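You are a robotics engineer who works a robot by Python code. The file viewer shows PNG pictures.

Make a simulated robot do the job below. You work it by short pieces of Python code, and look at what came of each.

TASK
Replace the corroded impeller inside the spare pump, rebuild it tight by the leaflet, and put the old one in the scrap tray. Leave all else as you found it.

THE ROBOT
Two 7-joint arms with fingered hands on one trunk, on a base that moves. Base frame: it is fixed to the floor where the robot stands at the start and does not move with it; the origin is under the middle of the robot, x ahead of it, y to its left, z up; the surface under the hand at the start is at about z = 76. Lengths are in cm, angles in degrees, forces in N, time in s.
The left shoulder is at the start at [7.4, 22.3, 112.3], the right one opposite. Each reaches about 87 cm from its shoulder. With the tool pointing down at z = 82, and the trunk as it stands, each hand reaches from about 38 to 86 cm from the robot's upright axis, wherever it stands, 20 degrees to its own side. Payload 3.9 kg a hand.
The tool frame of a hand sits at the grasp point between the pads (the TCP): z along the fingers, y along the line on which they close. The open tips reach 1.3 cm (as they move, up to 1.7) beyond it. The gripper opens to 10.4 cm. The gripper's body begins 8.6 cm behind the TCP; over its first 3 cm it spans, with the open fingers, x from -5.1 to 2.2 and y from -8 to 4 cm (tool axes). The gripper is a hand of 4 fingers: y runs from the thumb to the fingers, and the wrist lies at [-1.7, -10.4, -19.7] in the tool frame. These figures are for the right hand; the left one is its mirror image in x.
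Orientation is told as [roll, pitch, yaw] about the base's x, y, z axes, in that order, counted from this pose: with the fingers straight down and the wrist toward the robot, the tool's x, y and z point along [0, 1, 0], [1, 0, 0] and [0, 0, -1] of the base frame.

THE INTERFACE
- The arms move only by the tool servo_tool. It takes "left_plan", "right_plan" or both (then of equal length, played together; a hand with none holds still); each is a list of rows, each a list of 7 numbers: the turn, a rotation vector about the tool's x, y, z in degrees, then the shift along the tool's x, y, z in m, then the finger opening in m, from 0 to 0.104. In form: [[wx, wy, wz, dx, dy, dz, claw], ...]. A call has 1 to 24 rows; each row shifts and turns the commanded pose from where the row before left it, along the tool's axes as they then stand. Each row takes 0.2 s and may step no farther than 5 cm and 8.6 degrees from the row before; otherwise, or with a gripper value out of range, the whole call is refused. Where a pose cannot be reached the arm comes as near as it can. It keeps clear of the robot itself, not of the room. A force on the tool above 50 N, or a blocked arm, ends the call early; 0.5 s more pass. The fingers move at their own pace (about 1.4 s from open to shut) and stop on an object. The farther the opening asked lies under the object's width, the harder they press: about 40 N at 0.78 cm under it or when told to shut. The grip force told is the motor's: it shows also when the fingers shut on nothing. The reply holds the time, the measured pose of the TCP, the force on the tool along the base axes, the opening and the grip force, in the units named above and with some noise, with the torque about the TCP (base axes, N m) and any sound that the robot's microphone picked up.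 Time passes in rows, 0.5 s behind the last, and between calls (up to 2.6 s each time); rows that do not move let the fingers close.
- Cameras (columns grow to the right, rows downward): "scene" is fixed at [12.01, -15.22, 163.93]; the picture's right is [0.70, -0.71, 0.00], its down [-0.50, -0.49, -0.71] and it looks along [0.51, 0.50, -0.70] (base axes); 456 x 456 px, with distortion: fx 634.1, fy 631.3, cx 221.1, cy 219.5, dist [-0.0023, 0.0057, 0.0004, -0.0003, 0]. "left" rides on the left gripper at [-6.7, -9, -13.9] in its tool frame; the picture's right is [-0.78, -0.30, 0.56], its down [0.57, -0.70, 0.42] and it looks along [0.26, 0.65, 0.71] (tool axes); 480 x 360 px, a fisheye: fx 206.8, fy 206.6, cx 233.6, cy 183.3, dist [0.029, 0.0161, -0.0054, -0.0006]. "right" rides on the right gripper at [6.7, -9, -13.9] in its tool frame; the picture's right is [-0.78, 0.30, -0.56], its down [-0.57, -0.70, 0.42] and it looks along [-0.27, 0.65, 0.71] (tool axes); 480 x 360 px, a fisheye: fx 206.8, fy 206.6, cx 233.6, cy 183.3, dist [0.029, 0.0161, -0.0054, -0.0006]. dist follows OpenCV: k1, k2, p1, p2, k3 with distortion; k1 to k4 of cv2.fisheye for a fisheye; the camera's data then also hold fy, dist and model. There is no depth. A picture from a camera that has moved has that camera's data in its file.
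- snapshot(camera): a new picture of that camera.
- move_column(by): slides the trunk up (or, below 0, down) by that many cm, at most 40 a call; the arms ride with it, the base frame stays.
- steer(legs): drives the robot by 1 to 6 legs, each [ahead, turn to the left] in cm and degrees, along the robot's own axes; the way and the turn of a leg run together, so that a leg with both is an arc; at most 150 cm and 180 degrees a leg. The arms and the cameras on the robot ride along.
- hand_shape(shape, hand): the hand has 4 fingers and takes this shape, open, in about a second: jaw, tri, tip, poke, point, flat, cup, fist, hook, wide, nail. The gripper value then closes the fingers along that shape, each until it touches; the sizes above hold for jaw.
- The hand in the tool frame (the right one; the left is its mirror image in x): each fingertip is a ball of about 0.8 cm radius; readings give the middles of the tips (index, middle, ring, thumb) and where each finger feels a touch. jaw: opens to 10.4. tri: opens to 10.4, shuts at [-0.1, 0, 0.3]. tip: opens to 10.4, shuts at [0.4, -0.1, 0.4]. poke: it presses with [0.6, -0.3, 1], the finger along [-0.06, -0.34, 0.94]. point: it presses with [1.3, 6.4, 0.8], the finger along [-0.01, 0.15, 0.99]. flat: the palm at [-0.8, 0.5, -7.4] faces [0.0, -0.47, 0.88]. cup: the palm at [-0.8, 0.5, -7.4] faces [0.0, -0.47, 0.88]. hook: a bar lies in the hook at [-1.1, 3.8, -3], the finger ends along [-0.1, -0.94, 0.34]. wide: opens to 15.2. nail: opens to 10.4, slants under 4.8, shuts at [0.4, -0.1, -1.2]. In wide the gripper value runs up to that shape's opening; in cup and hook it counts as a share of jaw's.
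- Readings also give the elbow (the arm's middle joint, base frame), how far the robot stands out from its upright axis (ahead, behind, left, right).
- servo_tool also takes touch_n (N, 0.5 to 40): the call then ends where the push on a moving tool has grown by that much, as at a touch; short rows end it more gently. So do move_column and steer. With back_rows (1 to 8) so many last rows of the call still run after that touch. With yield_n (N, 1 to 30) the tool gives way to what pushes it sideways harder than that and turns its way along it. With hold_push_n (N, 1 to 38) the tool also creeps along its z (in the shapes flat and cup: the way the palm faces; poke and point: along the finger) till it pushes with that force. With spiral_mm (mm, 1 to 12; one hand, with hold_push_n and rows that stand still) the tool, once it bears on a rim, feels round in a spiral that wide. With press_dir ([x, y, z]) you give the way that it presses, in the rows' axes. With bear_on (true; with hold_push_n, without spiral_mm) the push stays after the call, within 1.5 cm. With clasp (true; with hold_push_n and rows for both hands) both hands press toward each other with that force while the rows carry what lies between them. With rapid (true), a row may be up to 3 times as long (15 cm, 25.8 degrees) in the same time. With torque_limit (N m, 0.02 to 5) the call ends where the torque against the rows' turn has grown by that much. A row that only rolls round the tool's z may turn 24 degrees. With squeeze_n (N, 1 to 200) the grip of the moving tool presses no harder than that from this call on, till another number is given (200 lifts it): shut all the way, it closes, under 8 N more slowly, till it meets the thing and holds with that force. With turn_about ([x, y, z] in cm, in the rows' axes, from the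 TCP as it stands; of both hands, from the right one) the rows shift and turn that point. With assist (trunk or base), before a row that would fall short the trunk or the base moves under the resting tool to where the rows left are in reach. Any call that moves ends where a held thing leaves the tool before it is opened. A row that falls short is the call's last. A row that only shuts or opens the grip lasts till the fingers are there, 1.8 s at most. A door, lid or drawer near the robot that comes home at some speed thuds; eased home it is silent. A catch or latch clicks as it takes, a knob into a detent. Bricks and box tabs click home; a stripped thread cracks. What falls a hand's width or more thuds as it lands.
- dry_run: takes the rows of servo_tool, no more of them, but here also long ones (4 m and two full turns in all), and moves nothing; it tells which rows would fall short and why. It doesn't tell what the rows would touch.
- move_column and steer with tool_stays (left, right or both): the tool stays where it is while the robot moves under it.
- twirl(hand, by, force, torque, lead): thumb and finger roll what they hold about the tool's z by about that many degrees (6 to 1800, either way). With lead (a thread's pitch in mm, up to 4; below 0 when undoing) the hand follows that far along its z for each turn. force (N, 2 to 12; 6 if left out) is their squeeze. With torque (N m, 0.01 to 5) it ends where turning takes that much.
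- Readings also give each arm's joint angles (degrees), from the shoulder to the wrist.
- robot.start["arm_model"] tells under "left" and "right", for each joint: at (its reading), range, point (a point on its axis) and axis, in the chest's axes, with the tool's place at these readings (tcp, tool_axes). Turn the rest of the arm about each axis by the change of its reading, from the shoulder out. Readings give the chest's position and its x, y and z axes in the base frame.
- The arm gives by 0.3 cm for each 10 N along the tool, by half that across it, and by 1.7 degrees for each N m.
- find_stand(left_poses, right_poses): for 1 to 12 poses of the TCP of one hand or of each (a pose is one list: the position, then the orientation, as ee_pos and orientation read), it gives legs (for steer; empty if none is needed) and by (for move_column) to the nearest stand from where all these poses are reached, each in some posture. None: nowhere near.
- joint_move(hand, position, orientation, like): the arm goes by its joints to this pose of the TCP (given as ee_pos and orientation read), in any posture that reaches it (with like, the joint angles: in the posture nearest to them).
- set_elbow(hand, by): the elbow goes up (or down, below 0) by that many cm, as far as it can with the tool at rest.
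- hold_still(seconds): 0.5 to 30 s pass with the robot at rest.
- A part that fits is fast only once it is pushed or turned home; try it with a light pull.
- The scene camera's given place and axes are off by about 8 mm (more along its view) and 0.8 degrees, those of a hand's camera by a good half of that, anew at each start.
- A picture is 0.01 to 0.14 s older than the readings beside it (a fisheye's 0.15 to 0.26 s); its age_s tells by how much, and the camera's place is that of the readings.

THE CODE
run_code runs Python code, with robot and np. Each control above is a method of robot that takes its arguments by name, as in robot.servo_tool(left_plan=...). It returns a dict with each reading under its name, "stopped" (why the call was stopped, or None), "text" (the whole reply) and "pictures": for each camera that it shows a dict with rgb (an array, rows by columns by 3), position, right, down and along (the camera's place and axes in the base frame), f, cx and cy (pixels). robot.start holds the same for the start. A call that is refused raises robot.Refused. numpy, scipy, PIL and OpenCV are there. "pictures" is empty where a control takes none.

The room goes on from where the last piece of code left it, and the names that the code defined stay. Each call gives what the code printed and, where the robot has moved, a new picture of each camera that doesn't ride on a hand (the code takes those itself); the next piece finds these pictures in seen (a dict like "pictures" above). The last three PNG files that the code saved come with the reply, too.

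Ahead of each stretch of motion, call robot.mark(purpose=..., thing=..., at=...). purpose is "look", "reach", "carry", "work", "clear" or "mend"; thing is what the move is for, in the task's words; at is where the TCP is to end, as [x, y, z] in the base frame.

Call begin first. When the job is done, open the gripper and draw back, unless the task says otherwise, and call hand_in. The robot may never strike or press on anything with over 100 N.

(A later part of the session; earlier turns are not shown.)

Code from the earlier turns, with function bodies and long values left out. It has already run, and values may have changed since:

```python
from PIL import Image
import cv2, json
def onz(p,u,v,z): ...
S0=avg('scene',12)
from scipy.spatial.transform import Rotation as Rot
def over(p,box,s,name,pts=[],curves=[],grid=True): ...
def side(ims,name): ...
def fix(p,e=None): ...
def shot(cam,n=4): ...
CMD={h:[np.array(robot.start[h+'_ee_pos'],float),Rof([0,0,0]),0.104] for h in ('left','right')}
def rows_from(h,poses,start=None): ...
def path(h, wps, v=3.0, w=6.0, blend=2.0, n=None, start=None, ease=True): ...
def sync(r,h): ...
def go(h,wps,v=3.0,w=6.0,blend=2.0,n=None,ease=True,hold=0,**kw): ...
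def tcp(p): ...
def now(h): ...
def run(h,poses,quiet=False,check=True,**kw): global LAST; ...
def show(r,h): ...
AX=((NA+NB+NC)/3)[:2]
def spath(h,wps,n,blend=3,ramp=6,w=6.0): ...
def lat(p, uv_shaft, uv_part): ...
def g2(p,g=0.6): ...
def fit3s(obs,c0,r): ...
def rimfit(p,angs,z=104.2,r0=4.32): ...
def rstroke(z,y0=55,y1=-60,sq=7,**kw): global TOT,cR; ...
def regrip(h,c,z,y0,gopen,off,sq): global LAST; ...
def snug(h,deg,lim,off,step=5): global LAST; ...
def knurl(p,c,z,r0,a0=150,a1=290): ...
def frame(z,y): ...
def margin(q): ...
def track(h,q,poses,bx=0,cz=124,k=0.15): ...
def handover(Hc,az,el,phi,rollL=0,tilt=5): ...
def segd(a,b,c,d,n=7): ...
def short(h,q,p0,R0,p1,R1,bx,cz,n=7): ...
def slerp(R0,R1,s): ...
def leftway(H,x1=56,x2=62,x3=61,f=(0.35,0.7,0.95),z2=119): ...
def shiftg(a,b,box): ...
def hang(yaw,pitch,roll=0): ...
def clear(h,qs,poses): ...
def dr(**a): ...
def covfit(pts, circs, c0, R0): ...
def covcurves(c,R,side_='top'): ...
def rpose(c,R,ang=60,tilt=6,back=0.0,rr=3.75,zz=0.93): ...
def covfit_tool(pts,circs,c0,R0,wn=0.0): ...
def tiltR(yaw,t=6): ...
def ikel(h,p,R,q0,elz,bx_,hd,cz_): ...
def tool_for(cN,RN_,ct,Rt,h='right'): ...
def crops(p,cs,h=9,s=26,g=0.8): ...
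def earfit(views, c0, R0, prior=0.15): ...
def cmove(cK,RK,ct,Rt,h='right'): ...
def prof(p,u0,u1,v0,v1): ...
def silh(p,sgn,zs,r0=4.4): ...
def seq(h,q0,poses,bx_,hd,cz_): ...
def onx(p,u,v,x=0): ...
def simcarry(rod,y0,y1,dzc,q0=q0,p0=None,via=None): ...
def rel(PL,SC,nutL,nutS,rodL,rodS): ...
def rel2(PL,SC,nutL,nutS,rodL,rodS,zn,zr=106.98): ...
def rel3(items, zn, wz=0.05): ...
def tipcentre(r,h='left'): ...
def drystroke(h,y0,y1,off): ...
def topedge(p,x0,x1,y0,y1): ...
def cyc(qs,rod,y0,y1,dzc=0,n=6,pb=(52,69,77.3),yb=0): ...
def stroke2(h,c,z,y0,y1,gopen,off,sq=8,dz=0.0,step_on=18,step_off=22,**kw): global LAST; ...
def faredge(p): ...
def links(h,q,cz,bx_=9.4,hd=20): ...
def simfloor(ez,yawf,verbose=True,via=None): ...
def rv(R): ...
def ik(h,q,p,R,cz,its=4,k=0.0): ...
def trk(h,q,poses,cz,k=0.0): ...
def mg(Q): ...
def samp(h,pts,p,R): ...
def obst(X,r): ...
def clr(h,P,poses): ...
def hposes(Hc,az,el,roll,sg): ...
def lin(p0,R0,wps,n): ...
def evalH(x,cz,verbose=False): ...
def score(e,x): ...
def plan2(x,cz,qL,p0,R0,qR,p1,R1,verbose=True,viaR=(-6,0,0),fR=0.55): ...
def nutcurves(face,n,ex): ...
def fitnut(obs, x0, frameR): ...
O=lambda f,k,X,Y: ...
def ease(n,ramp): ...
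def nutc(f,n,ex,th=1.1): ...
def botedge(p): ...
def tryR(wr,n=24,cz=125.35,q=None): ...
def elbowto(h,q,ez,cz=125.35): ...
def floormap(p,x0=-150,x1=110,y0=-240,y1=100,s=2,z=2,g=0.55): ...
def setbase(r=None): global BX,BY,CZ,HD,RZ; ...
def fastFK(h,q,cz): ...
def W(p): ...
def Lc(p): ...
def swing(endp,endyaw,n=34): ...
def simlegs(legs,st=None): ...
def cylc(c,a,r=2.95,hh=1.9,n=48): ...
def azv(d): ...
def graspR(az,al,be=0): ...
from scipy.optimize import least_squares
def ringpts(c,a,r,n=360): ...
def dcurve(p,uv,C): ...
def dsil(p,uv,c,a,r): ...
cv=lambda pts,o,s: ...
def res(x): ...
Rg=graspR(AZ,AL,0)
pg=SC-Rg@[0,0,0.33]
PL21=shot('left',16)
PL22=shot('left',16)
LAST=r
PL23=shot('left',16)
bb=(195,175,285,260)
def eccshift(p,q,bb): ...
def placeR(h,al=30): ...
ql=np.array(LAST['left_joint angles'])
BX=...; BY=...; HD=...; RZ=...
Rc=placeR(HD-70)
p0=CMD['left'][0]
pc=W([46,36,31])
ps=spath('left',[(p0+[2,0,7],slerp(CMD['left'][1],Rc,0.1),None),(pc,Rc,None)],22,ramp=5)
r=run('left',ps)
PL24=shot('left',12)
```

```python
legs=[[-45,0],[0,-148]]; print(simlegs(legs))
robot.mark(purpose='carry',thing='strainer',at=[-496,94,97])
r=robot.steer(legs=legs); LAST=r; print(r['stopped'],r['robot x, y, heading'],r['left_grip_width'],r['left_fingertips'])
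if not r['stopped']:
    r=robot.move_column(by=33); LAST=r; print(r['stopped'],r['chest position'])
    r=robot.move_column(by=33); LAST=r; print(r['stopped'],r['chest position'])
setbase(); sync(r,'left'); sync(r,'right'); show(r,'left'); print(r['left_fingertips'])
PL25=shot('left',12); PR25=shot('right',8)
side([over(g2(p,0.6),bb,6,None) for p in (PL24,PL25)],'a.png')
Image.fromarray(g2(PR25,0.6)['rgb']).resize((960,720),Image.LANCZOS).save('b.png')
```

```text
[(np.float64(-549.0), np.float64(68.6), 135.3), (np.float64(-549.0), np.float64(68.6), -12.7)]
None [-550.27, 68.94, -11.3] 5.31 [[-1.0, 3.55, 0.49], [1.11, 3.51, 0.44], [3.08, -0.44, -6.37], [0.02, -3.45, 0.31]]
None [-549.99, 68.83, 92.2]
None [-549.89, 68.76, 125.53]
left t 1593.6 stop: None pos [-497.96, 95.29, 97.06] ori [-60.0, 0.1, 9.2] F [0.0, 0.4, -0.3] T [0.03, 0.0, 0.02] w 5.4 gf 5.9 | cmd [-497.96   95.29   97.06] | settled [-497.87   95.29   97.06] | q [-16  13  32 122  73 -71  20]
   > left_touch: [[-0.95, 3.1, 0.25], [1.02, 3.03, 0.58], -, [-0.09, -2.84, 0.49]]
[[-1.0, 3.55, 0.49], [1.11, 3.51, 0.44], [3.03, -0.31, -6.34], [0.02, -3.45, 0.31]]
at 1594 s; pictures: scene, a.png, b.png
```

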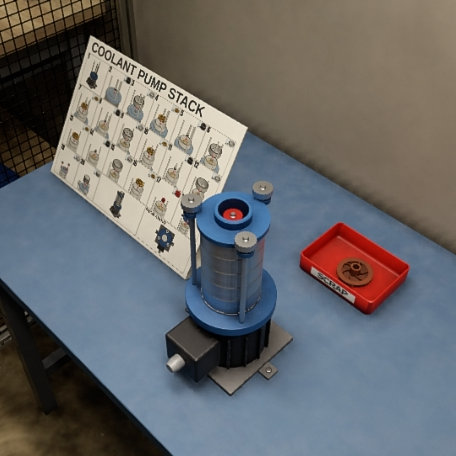

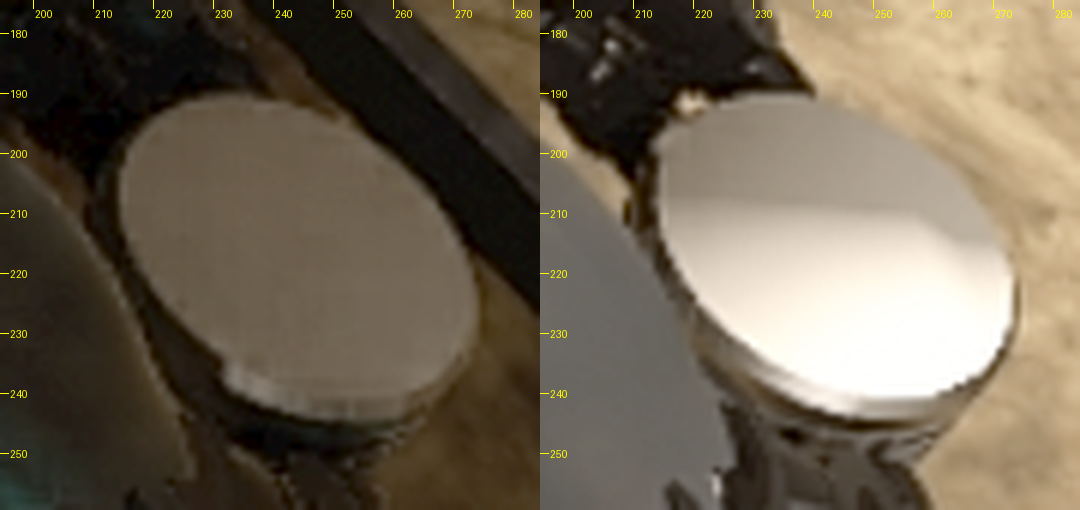

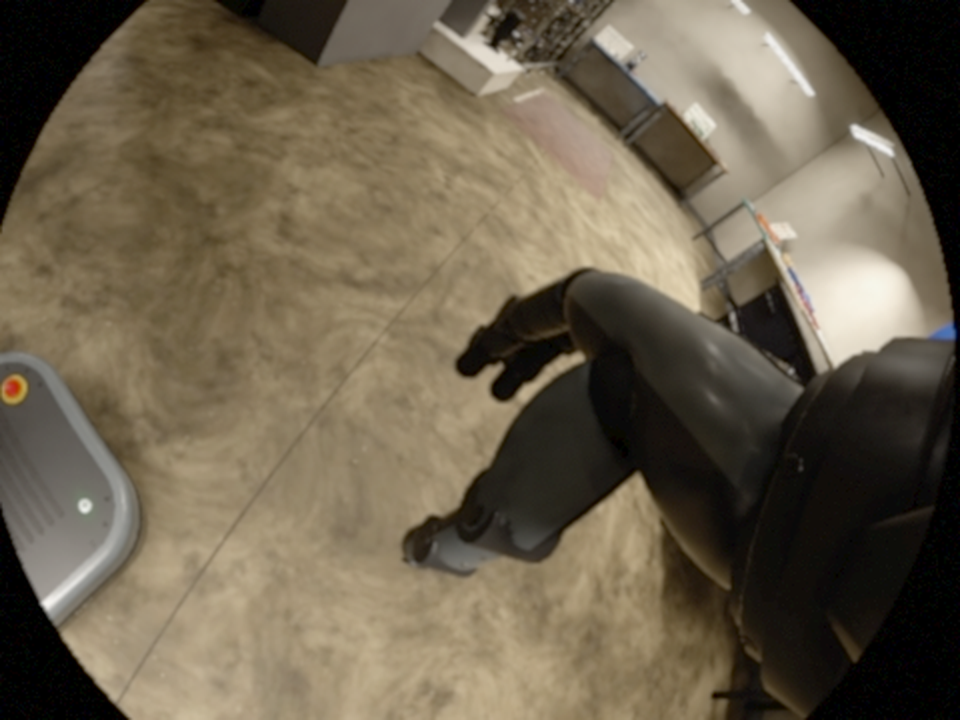

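```python
legs=[[150,0],[150,0],[120,0],[80,24]]; print(simlegs(legs))
robot.mark(purpose='carry',thing='strainer',at=[-22,33,97])
r=robot.steer(legs=legs); LAST=r; print(r['stopped'],r['robot x, y, heading'],r['left_grip_width'],r['left_fingertips'])
setbase(); sync(r,'left'); sync(r,'right'); show(r,'left'); print(r['right_ee_pos'])
PL26=shot('left',12); PR26=shot('right',8)
side([over(g2(p,0.8),bb,6,None) for p in (PL25,PL26)],'a.png')
over(g2(fix(PR26),0.7),(0,0,480,360),2.5,'b.png',pts=[[AX[0],AX[1],106.5],[41,-31,0],[36,-35,76]],grid=False)
```

```text
[(np.float64(-403.2), np.float64(39.5), -11.3), (np.float64(-256.1), np.float64(10.2), -11.3), (np.float64(-138.4), np.float64(-13.4), -11.3), (np.float64(-59.0), np.float64(-12.4), 12.7)]
None [-66.3, -40.85, 8.8] 5.32 [[-1.0, 3.55, 0.49], [1.11, 3.51, 0.44], [3.03, -0.31, -6.34], [0.02, -3.45, 0.31]]
left t 1617.7 stop: None pos [-26.34, 1.99, 97.21] ori [-59.9, 0.1, 29.1] F [0.1, -0.4, 0.2] T [0.02, 0.02, 0.01] w 5.32 gf 6.0 | cmd [-26.34   1.99  97.21] | settled [-26.2    2.09  97.2 ] | q [-16  13  32 122  73 -71  20]
   > left_touch: [[-1.0, 3.05, 0.37], [1.0, 2.99, 0.6], -, [-0.07, -2.8, 0.4]]
[-27.6, -70.74, 83.94]
at 1618 s; pictures: scene, a.png, b.png
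```

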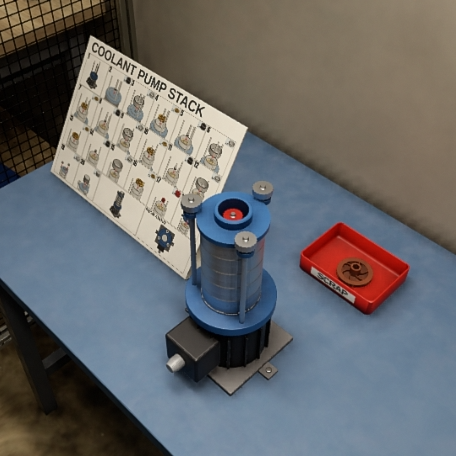

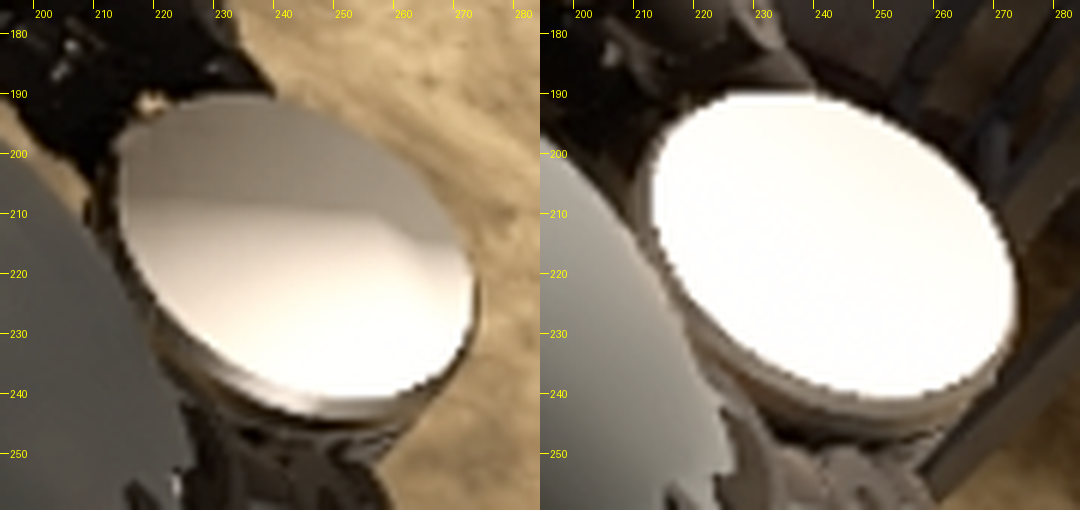

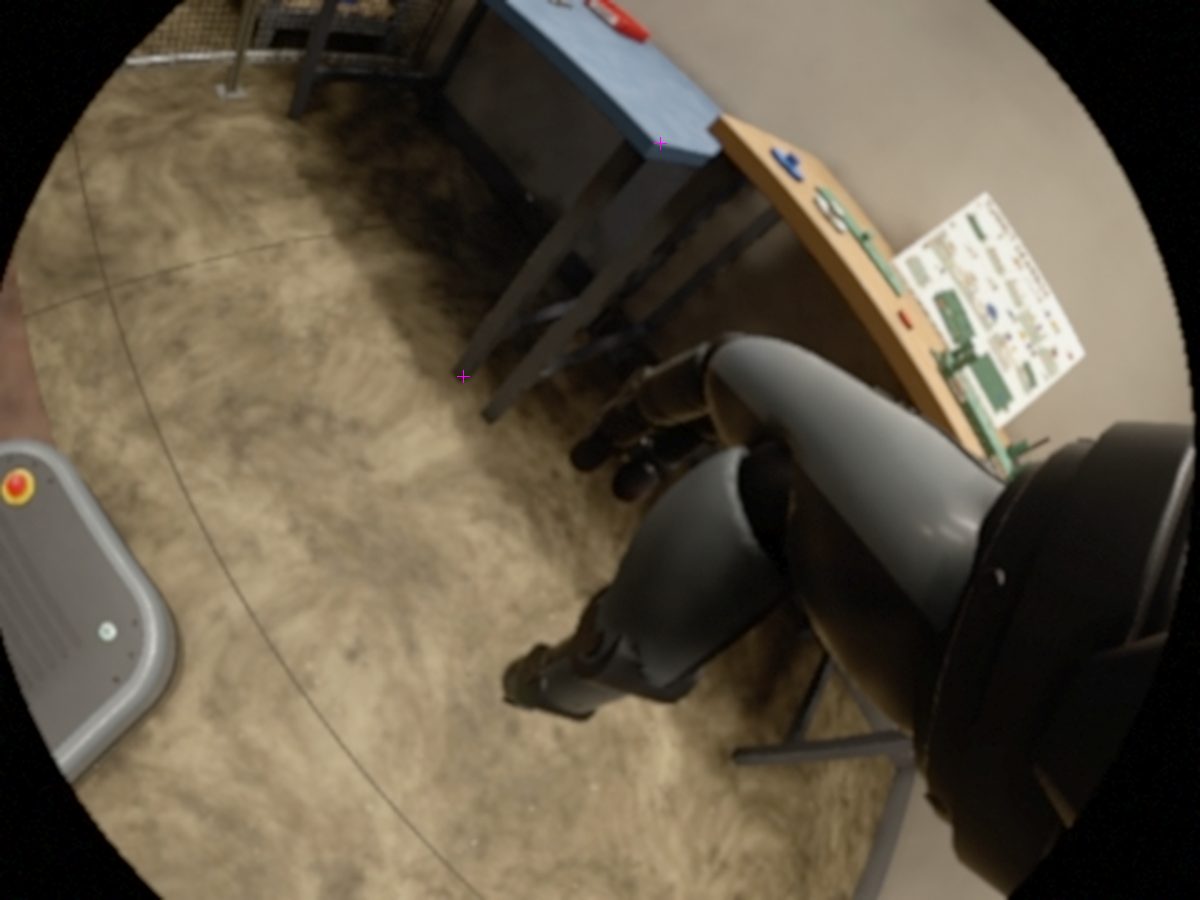

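```python
from scipy.ndimage import map_coordinates
def radial_edges(p,c0,angs,r0,r1,sign=-1,g=1.0):
    im=cv2.cvtColor(g2(p,g)['rgb'],cv2.COLOR_RGB2GRAY).astype(float); out=[]
    for t in np.radians(angs):
        rr=np.arange(r0,r1,0.1); v=map_coordinates(im,[c0[1]+rr*np.sin(t),c0[0]+rr*np.cos(t)],order=1)
        i=np.argmax(v<0.72*v[0]); out.append([c0[0]+rr[i]*np.cos(t),c0[1]+rr[i]*np.sin(t)])
    return np.array(out)
PL26=shot('left',16); A=fix(PL26)
E26=radial_edges(PL26,(243.5,215.5),np.arange(0,360,10),15,40)
pt,Rt=tcp(PL26)
def ax2(x): 
    v=Rot.from_rotvec(np.radians([x[0],x[1],0])).apply([0,0,-1.]); return v
def res(x,r=2.68): return dcurve(A,E26,ringpts(x[:3],ax2(x[3:5]),r))
for rr in (2.68,2.75,2.8):
    s=least_squares(res,[*(pt+[0,0,1.8]),0,0],args=(rr,),x_scale=[1,1,1,10,10]); a=ax2(s.x[3:5])
    print(rr,'top centre tool',Rt.T@(s.x[:3]-pt),'axis tool',Rt.T@a,'tilt',s.x[3:5],'mid tool',Rt.T@(s.x[:3]+a*1.97-pt),np.sqrt(np.mean(s.fun**2)))
# path of the base
def land(v): return np.array(simlegs([[v[0],v[1]],[v[2],0],[v[3],v[4]]])[-1],float)
def simf(legs,st):
    x,y,h=st
    for a,t in legs:
        for i in range(50):
            h+=t/100; x+=a/50*np.cos(np.radians(h)); y+=a/50*np.sin(np.radians(h)); h+=t/100
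    return np.array([x,y,h])
st0=LAST['robot x, y, heading']; goal=np.array([0,1,17.])
sol=least_squares(lambda v: simf([[20,v[0]],[v[1],0],[16,v[2]]],st0)-goal,[30,40,-20]).x; legs=[[20,sol[0]],[sol[1],0],[16,sol[2]]]; print(legs,simlegs(legs))
sv=(BX,BY,HD,RZ.copy()); ql=np.array(LAST['left_joint angles'])
BX,BY,HD=goal; RZ=Rot.from_euler('z',HD,degrees=True).as_matrix()
for hh_ in (-70,-60,-45,-10):
    pa,Ra,_,_=fastFK('left',ql,125.4); Rp=placeR(hh_); pp=np.array([AX[0],AX[1],107.9])
    p2=path('left',[(pp+[-8,9,7],Rp,0),(pp+[0,0,4],Rp,0),(pp,Rp,0)],start=(pa,Ra,0))
    Q2,P2,E2=trk('left',ql,p2,125.4,k=10)
    print(hh_,'start',pa.round(),'E',round(E2,3),'mg',round(mg(Q2)),Q2[-1].round(),'elbow',P2[-1][3].round(),'wrist',P2[-1][5].round())
BX,BY,HD,RZ=sv
```

```text
2.68 top centre tool [-1.61  0.01 -0.71] axis tool [ 0.84 -0.02  0.54] tilt [-3.16 -0.27] mid tool [ 0.04 -0.04  0.36] 0.13010955021463255
2.75 top centre tool [-1.48  0.24 -0.36] axis tool [ 0.84 -0.02  0.54] tilt [-3.16 -0.27] mid tool [0.18 0.19 0.71] 0.13010955021477671
2.8 top centre tool [-1.38  0.41 -0.1 ] axis tool [ 0.84 -0.02  0.54] tilt [-3.16 -0.27] mid tool [0.27 0.36 0.97] 0.1301095502145753
[[20, np.float64(29.24364602715227)], [np.float64(43.218847467456136), 0], [16, np.float64(-21.043646027149048)]] [(np.float64(-48.1), np.float64(-33.0), np.float64(38.0)), (np.float64(-14.1), np.float64(-6.4), np.float64(38.0)), (np.float64(-0.0), np.float64(1.0), np.float64(17.0))]
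-70 start [33. 49. 97.] E 0.001 mg 15 [ 18.  24. -13. 115.  49. -59.  56.] elbow [  9.  38. 101.] wrist [ 41.  38. 116.]
-60 start [33. 49. 97.] E 0.001 mg 11 [ 15.  19. -16. 119.  32. -58.  67.] elbow [  8.  36. 100.] wrist [ 39.  35. 116.]
-45 start [33. 49. 97.] E 0.0 mg 6 [ 11.  12. -21. 121.   5. -60.  83.] elbow [ 7. 31. 98.] wrist [ 37.  30. 116.]
-10 start [33. 49. 97.] E 0.001 mg 2 [ 12.  -2. -33. 110. -44. -74. 117.] elbow [ 9. 24. 98.] wrist [ 37.  17. 116.]
at 1618 s; pictures: none, as the robot has not moved
```

```python
legs=[[20,29.2],[43.2,0],[16,-21]]
robot.mark(purpose='carry',thing='strainer',at=[33,49,97])
r=robot.steer(legs=legs); LAST=r; print(r['stopped'],r['robot x, y, heading'],r['left_grip_width'],r['left_fingertips'])
setbase(); sync(r,'left'); sync(r,'right'); show(r,'left'); print(r['right_ee_pos'])
PL27=shot('left',16); S36=shot('scene',8)
over(g2(fix(PL27),0.8),(0,0,480,360),2.5,'b.png',pts=[[AX[0],AX[1],106.5],[53.73,29.71,107],[53.56,19.73,107],[62.29,24.58,107]],grid=False)
Image.fromarray(S36['rgb']).resize((912,912),Image.LANCZOS).save('a.png')
```

```text
None [-0.01, 0.28, 16.5] 5.33 [[-1.0, 3.55, 0.49], [1.11, 3.51, 0.44], [3.03, -0.31, -6.34], [0.01, -3.47, 0.31]]
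left t 1623.3 stop: None pos [33.72, 47.77, 96.98] ori [-59.9, 0.2, 36.7] F [-0.1, 0.3, -1.1] T [-0.02, 0.02, -0.03] w 5.33 gf 6.0 | cmd [33.72 47.77 96.98] | settled [33.86 47.89 97.02] | q [-16  13  32 122  73 -71  20]
   > left_touch: [[-1.01, 3.18, 0.33], [1.08, 3.01, 0.44], -, [-0.15, -2.77, 0.36]]
[42.25, -24.31, 83.91]
at 1623 s; pictures: scene, b.png, a.png
```

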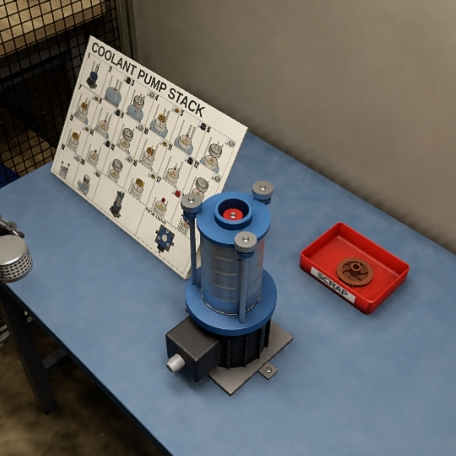

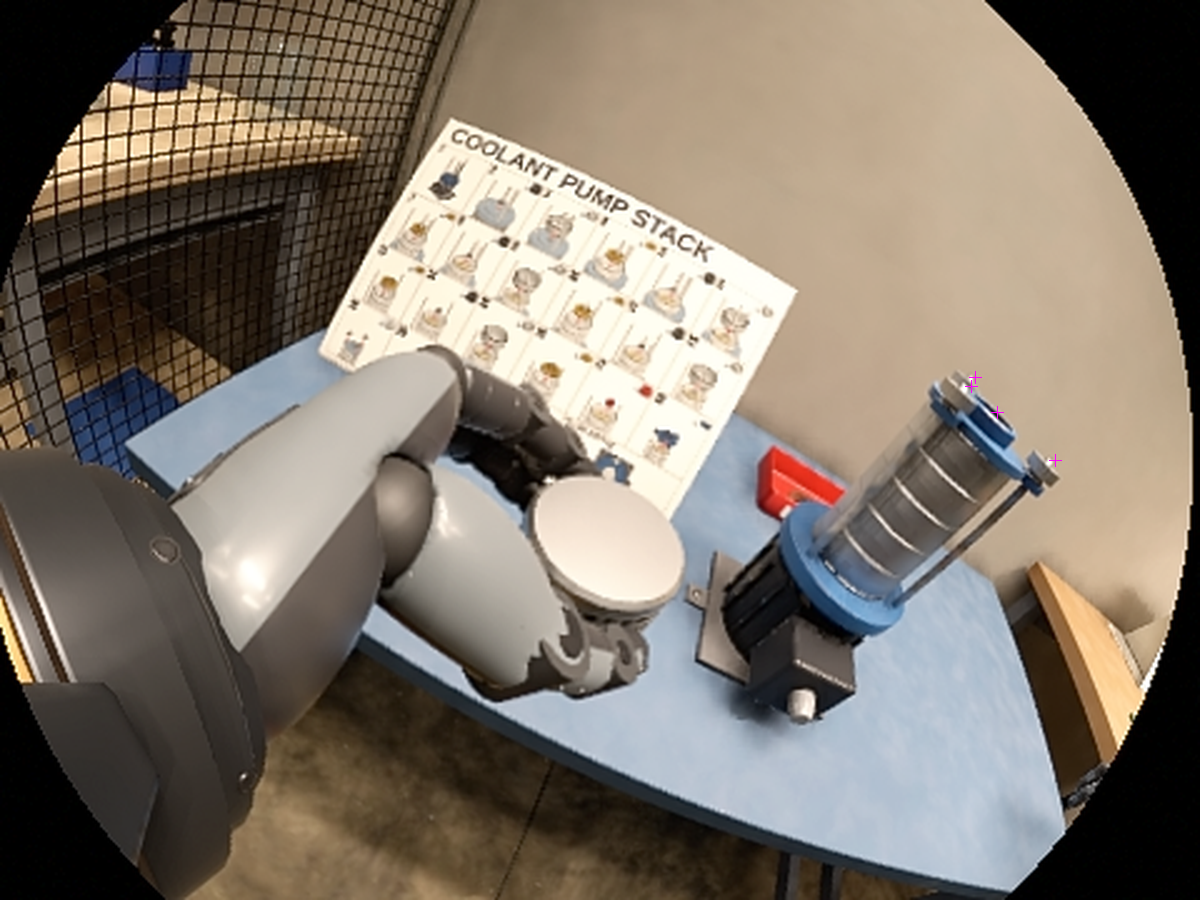

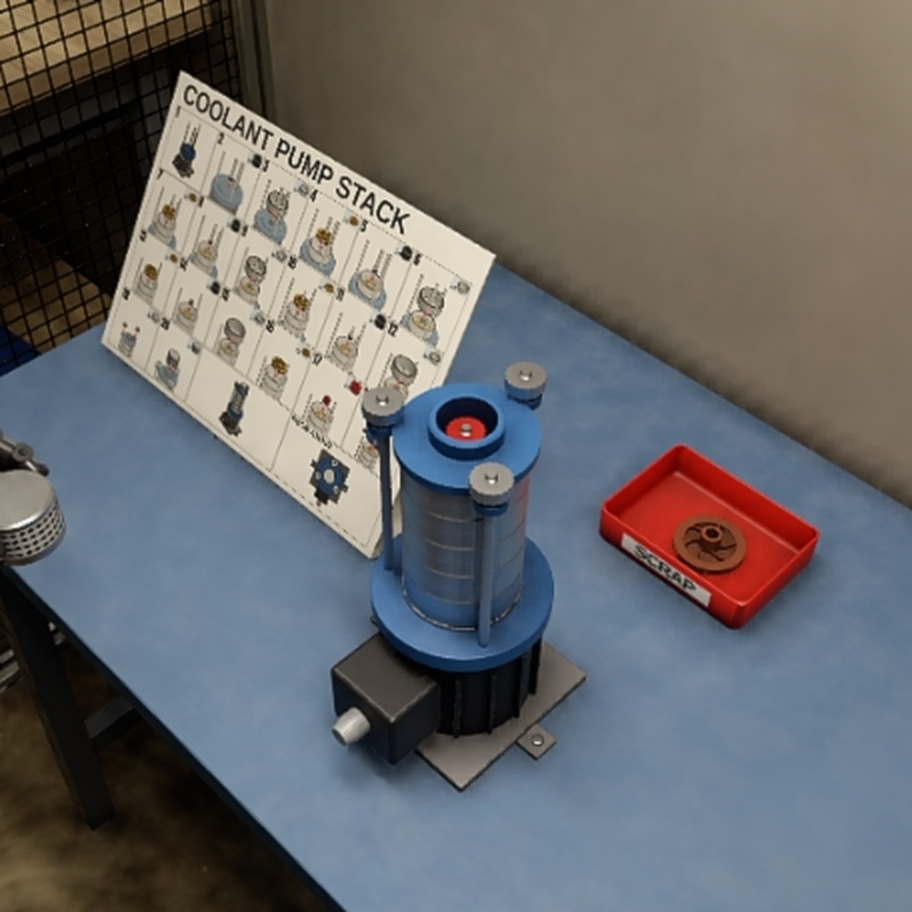

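```python
AT=np.array([0.845,-0.012,0.535]); AT/=np.linalg.norm(AT); MID_T=np.array([0.03,-0.03,0.36])
def placeR2(h,at=None):
    at=AT if at is None else at
    R=placeR(h,np.degrees(np.arctan2(at[2],at[0]))); a=R@at; v=np.cross(a,[0,0,-1.]); return Rot.from_rotvec(v).as_matrix()@R
Rp=placeR2(-70); print(Rp@AT)
def tcp_mid(c,R=None): return np.array(c)-(Rp if R is None else R)@MID_T
ph=tcp_mid([AX[0],AX[1],111.6])
ps=spath('left',[((42,39,112),slerp(CMD['left'][1],Rp,0.55),None),((52,29.2,113.3),Rp,None),(ph,Rp,None)],19,blend=4,ramp=5)
print(np.array([p[0] for p in ps]).round(1)[::2])
robot.mark(purpose='carry',thing='strainer',at=list(ph))
r=run('left',ps+[ps[-1]]*2)
PL28=shot('left',16); S37=shot('scene',16)
over(g2(fix(PL28),0.8),(120,100,400,340),4,'b.png',pts=[[AX[0],AX[1],106.5],[53.73,29.71,107],[53.56,19.73,107],[62.29,24.58,107]])
pt,Rt=tcp(PL28); m=pt+Rt@MID_T; a=Rt@AT; print('mid',m,'axis',a)
side([over(fix(S37),(175,140,285,260),7,None),over(fix(S37),(175,140,285,260),7,None,curves=[ringpts(m-a*1.97,a,2.68,50),ringpts(m+a*1.97,a,2.96,50),ringpts([AX[0],AX[1],106.5],[0,0,1.],2.55,50)])],'a.png')
```

```text
[-0. -0. -1.]
[[ 33.8  47.6  97.2]
 [ 34.8  46.6  98.9]
 [ 36.6  44.7 102.2]
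 [ 39.1  42.  106.8]
 [ 41.8  39.3 110.8]
 [ 45.5  35.6 112.5]
 [ 49.7  31.5 113. ]
 [ 53.4  27.9 112.7]
 [ 55.6  25.8 112.1]
 [ 56.5  25.  111.8]]
left t 1627.6 stop: None pos [56.48, 24.81, 112.01] ori [-57.9, -0.9, 20.1] F [-0.1, -0.1, -0.5] T [-0.04, 0.02, 0.0] w 5.32 gf 6.1 | cmd [ 56.45  24.96 111.82] | settled [ 56.34  24.93 112.08] | q [ 21  18  -6 117  46 -70  54]
   > left_mean force: [0.04, -0.53, -0.69]
   > left_touch: [[-1.03, 3.09, 0.38], [1.04, 3.03, 0.51], -, [-0.04, -2.68, 0.37]]
mid [ 56.42  24.65 111.86] axis [ 0. -0. -1.]
at 1628 s; pictures: scene, b.png, a.png
```

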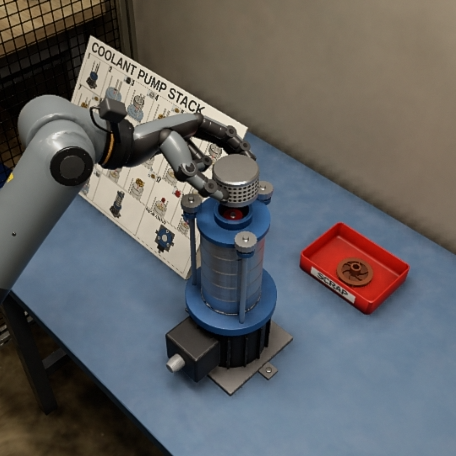

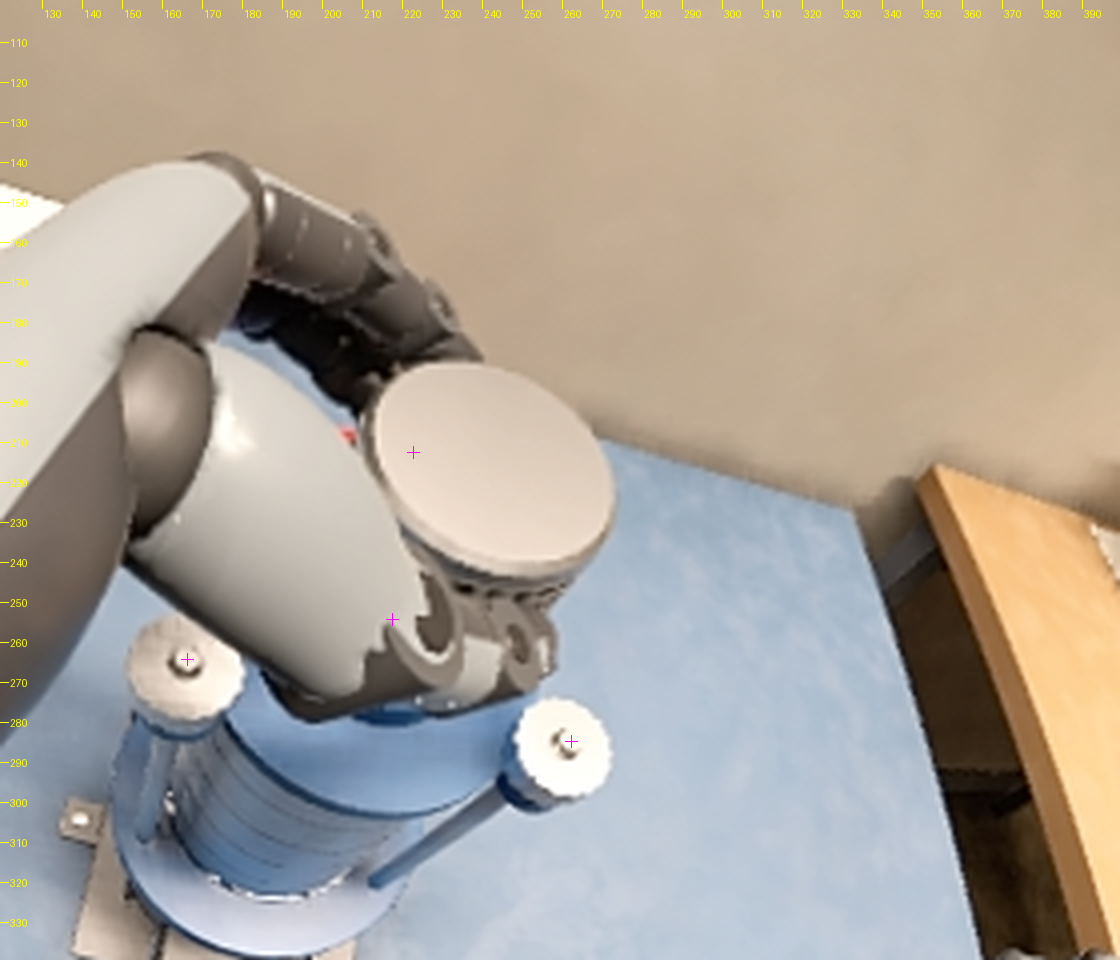

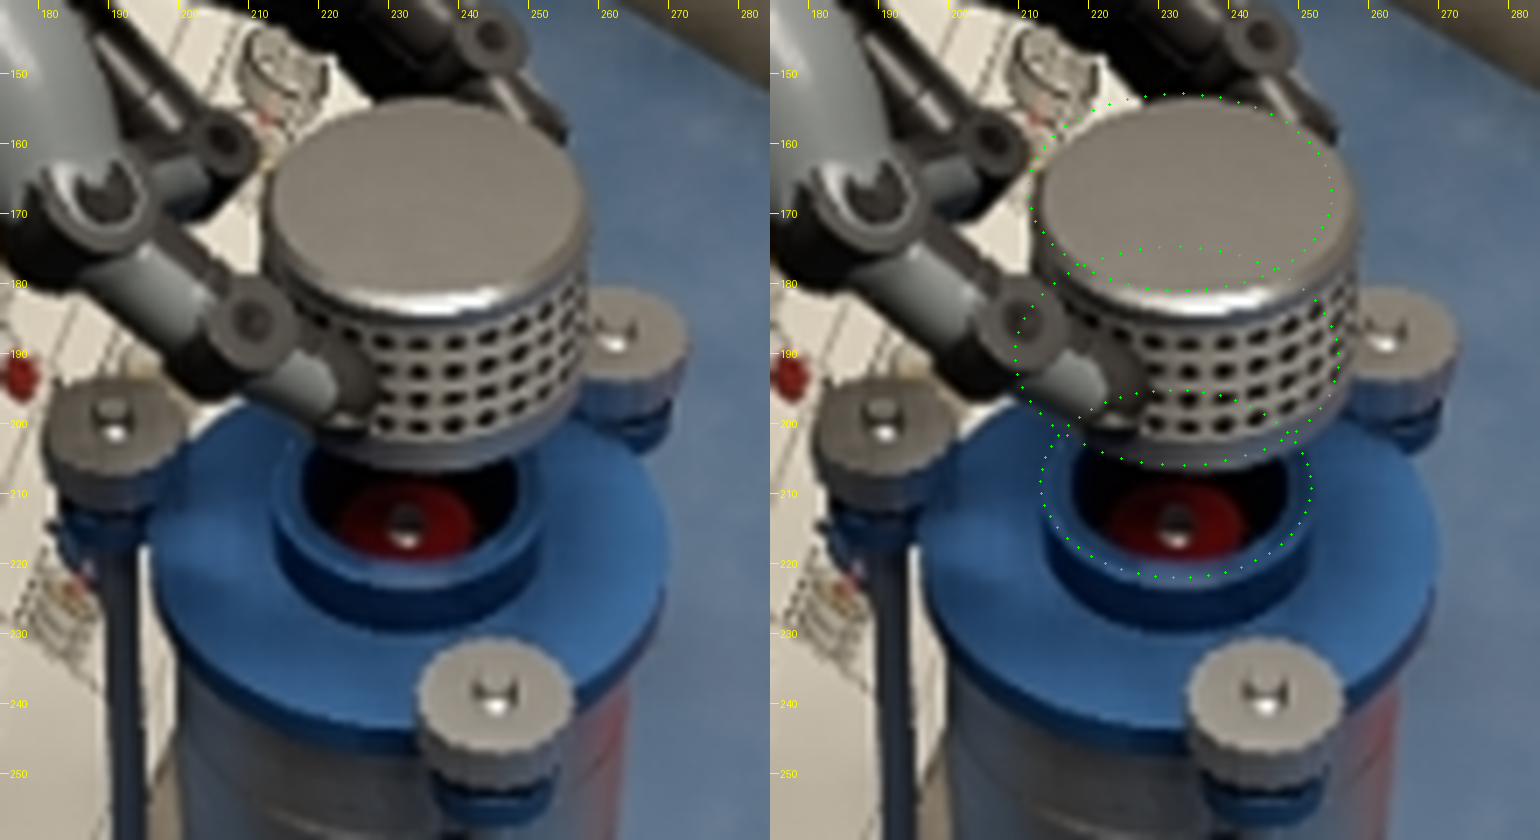

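```python
bx=(205,140,268,232)
side([over(S0,bx,8,None),over(S37,bx,8,None),over(S36,bx,8,None)],'a.png')
side([over(g2(PL28,1.2),(146,248,186,288),12,None),over(g2(PL28,1.6),(241,266,281,306),12,None),over(g2(PL28,1.0),(203,182,283,254),7,None)],'b.png')
```

```text
at 1628 s; pictures: a.png, b.png
```

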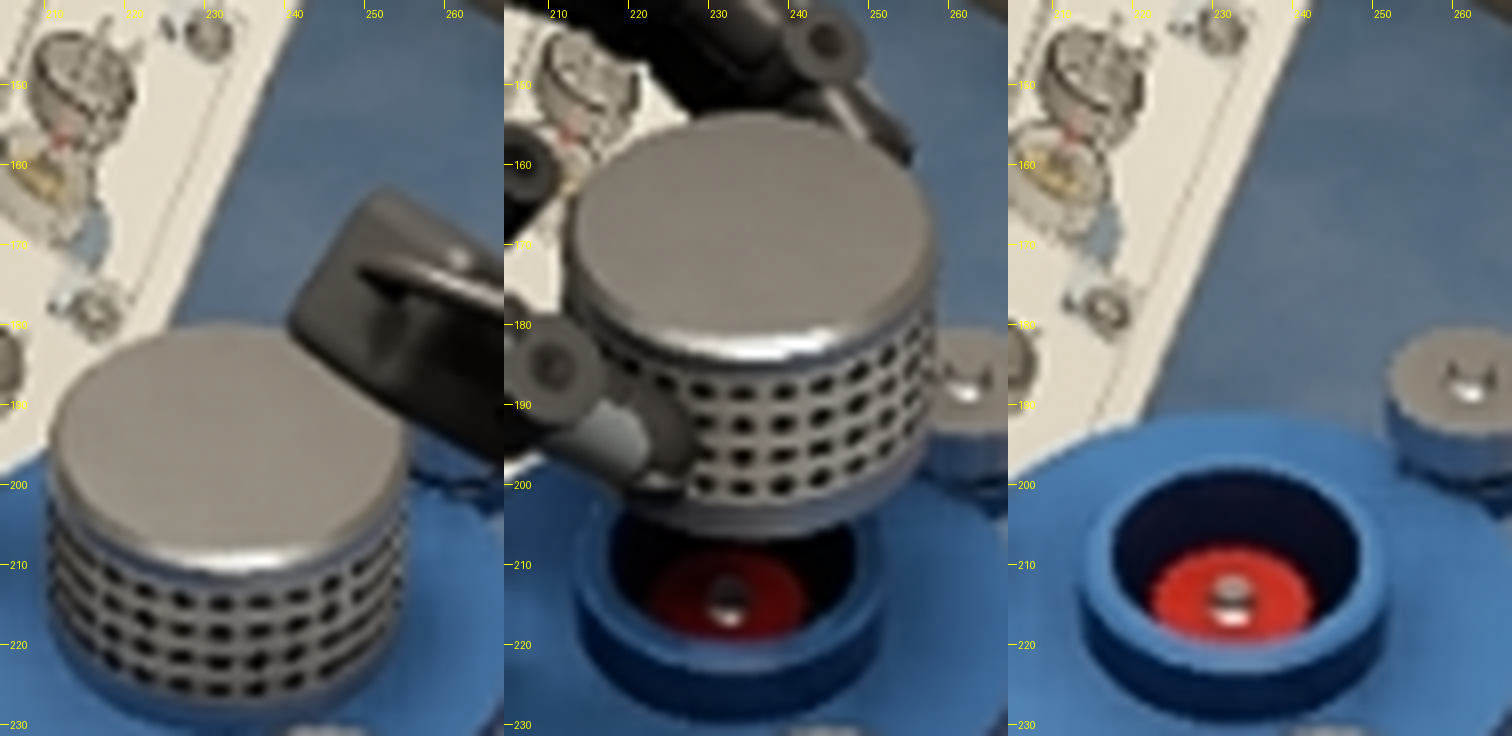

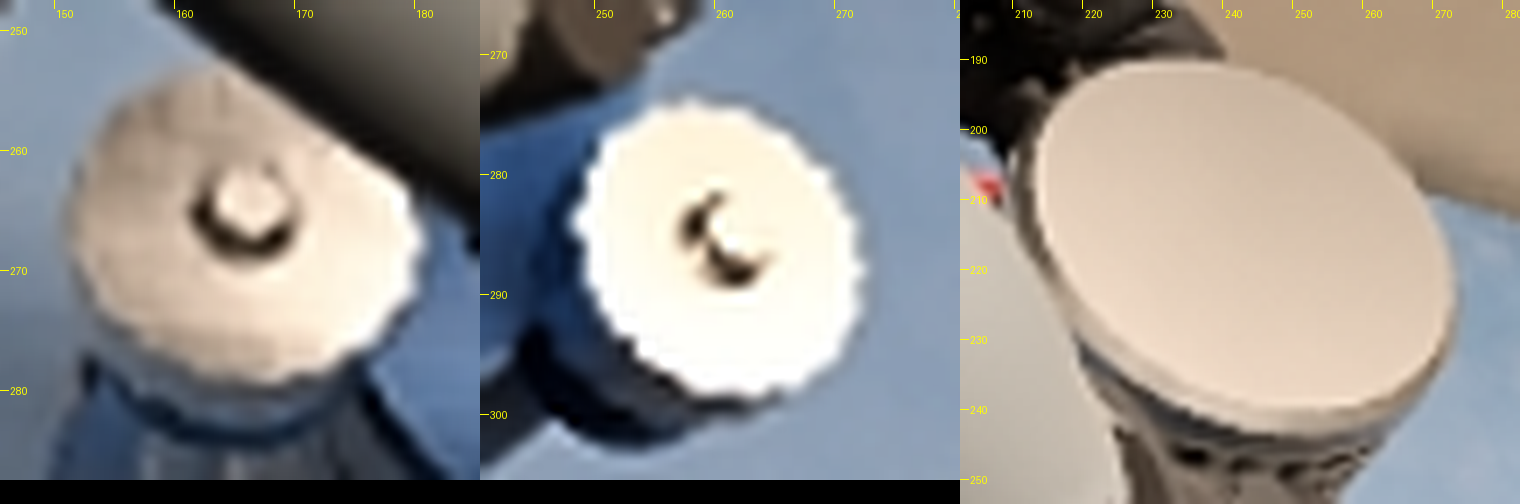

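```python
A=fix(PL28); Sx=fix(S37)
# pump in hand camera: nut top centres (z 106.6) and rod tips (107)
for nm,uvn,uvt,ref in (('NA',(165.9,266.0),(166.2,264.2),(53.73,29.71)),('NB',(260.4,286.1),(261.7,284.4),(53.56,19.73))):
    print(nm,onz(A,*uvn,106.6)[:2]-ref,onz(A,*uvt,107.0)[:2]-ref)
f28=cv([(1035,170),(1045,120),(1085,80),(1170,60),(1250,70),(1330,105),(1400,165),(1440,230),(1452,290),(1440,345),(1400,385),(1320,408),(1230,400),(1150,368),(1085,310),(1048,240)],[0,0],7)+[203-960/7,182]
def res(x,r=2.68): return dcurve(A,f28,ringpts(x[:3],ax2(x[3:5]),r))
s=least_squares(res,[56.4,24.7,113.8,0,0],x_scale=[1,1,1,10,10]); pt,Rt=tcp(PL28); a=ax2(s.x[3:5]); print('hand cam top',s.x,'axis',a,'axis tool',Rt.T@a,'mid tool',Rt.T@(s.x[:3]+1.97*a-pt),np.sqrt(np.mean(s.fun**2)))
# scene
c0=np.array([232.85,(180+209.3)/2]); c1=np.array([235.3,(153.2+182.3)/2])
ref0=onz(Sx,*c0,109.0); print('seated top by scene',ref0)
for z in (113.6,113.8,114.0): print(z,onz(Sx,*c1,z)-ref0)
print('spigot top by scene',onz(Sx,232.7,209.4,106.5),'nuts',onz(Sx,191,201,106.6),onz(Sx,245.3,239,106.6),onz(Sx,262.5,187.2,106.6))
```

```text
NA [-0.  0.] [0.   0.02]
NB [-0.    0.03] [0.03 0.08]
hand cam top [ 56.53  24.69 113.73  -1.65  -0.59] axis [ 0.01 -0.03 -1.  ] axis tool [ 0.83 -0.02  0.56] mid tool [0.09 0.09 0.47] 0.3053954520766363
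seated top by scene [ 56.51  24.67 109.  ]
113.6 [ 0.13 -0.17  4.6 ]
113.8 [-0.04 -0.32  4.8 ]
114.0 [-0.21 -0.48  5.  ]
spigot top by scene [ 56.4   24.52 106.5 ] nuts [ 53.6   29.52 106.6 ] [ 53.55  19.65 106.6 ] [ 62.35  24.55 106.6 ]
at 1628 s; pictures: none, as the robot has not moved
```

```python
p1=CMD['left'][0]+[-0.19,0.12,-2.65]
robot.mark(purpose='carry',thing='strainer',at=list(p1))
r=go('left',[(p1,Rp,None)],v=0.7,hold=2)
PL29=shot('left',16); S38=shot('scene',16); A=fix(PL29)
print(now('left')[0]-tcp(PL28)[0])
bx=(205,160,268,240)
side([over(S0,bx,8,None),over(S38,bx,8,None),over(S36,bx,8,None)],'a.png')
over(g2(A,1.0),(140,170,310,310),7,'b.png',pts=[[53.73,29.71,107],[53.56,19.73,107]])
```

```text
left t 1629.1 stop: None pos [56.17, 25.06, 109.42] ori [-57.9, -0.9, 20.1] F [-0.1, -0.9, -0.6] T [0.0, 0.0, -0.01] w 5.32 gf 6.3 | cmd [ 56.26  25.08 109.17] | settled [ 56.17  25.11 109.44] | q [ 18  17  -6 116  46 -67  51]
   > left_mean force: [-0.11, 0.01, -0.65]
   > left_touch: [[-1.05, 3.05, 0.21], [1.01, 2.96, 0.55], -, [-0.11, -2.67, 0.49]]
[-0.18  0.18 -2.64]
at 1629 s; pictures: scene, a.png, b.png
```

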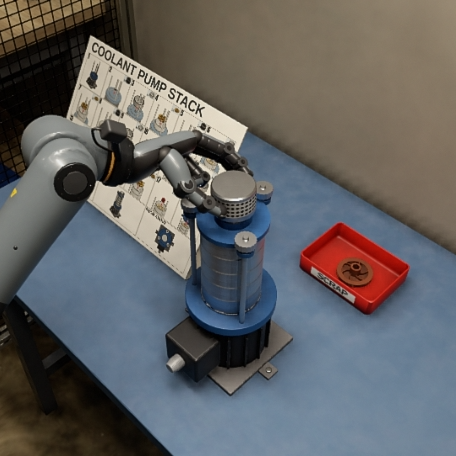

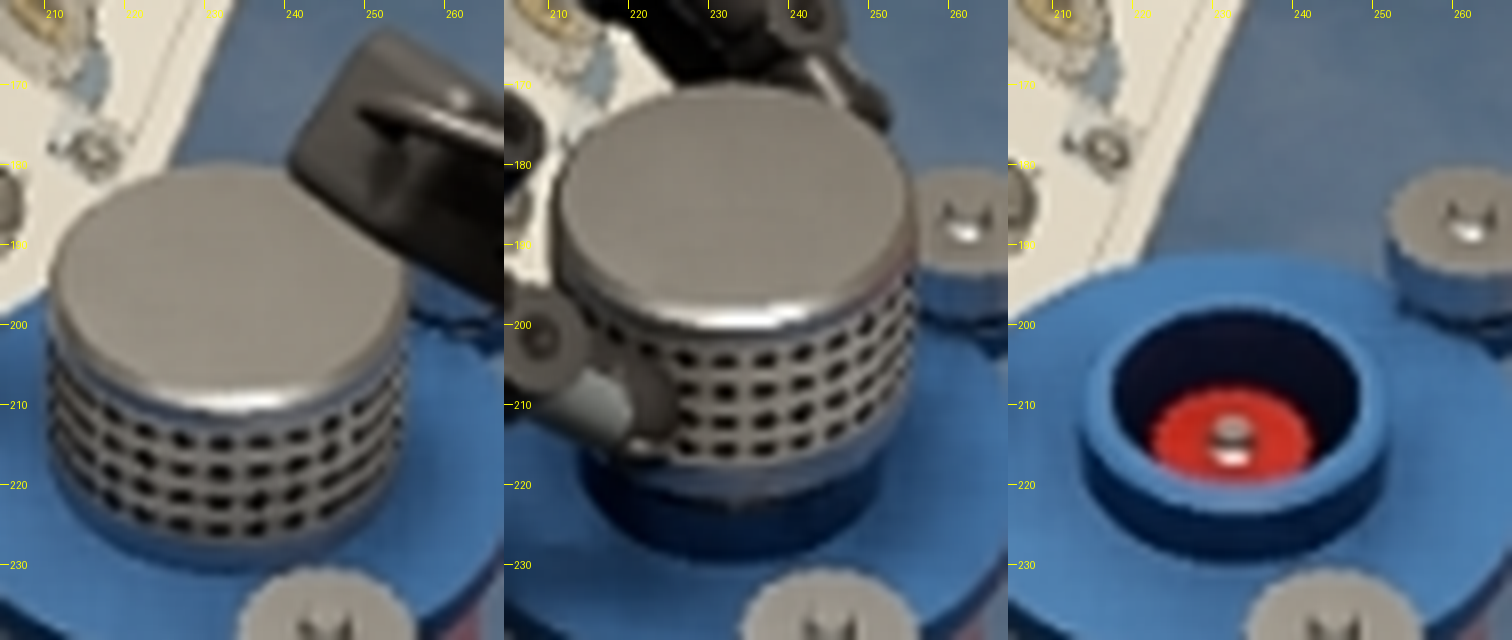

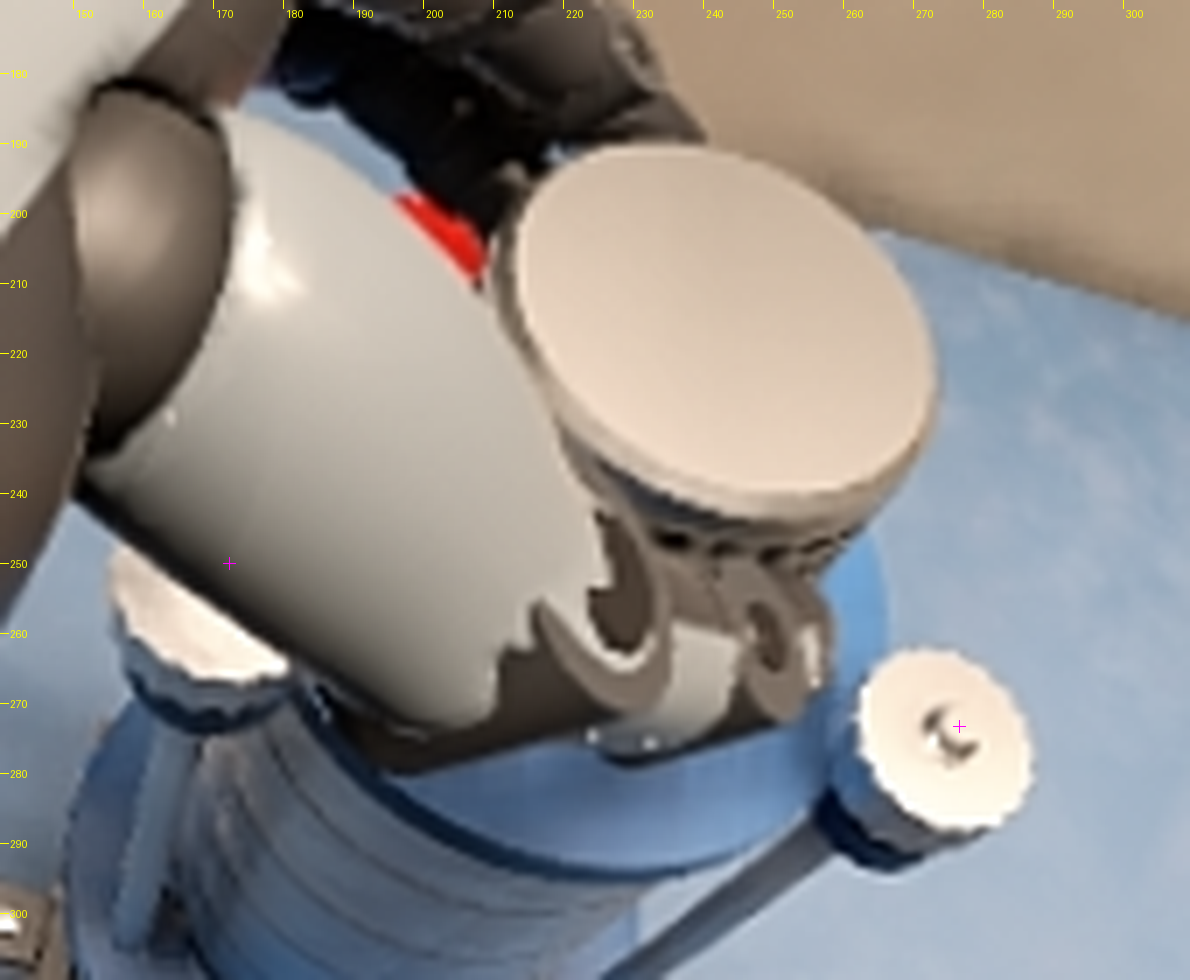

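```python
p2=CMD['left'][0]+[0,0,-1.9]; z_before=now('left')[0].copy(); c_before=CMD['left'][0].copy()
robot.mark(purpose='carry',thing='strainer',at=list(p2))
r=go('left',[(p2,Rp,None)],n=19,ease=False,touch_n=2.2)
print('moved',now('left')[0]-z_before, r['left_fingertips'])
PL30=shot('left',16); S39=shot('scene',16)
side([over(S0,bx,8,None),over(S39,bx,8,None),over(S38,bx,8,None)],'a.png')
over(g2(fix(PL30),1.0),(140,170,310,310),7,'b.png',pts=[[53.73,29.71,107],[53.56,19.73,107]])
```

```text
left t 1631.2 stop: stopped in row 8 (left hand): the force on the tool changed by as much as was asked; the commanded pose now lies on the row's line, as far along as the tool got pos [56.26, 25.07, 108.9] ori [-57.8, -0.8, 20.2] F [-1.4, -0.6, -1.1] T [0.0, 0.01, -0.05] w 5.24 gf 5.5 | cmd [ 56.26  25.07 108.9 ] | settled [ 56.29  25.1  108.85] | q [ 18  17  -7 116  46 -67  51]
   > left_touch: [[-0.92, 2.91, 0.25], [0.98, 2.99, 0.52], -, [0.01, -2.78, 0.38]]
   > stopped in row 8 (left hand): the force on the tool changed by as much as was asked; the commanded pose now lies on the row's line, as far along as the tool got
moved [ 0.13 -0.01 -0.59] [[-0.99, 3.55, 0.41], [1.11, 3.51, 0.44], [3.03, -0.31, -6.34], [0.12, -3.49, 0.36]]
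at 1631 s; pictures: scene, a.png, b.png
```

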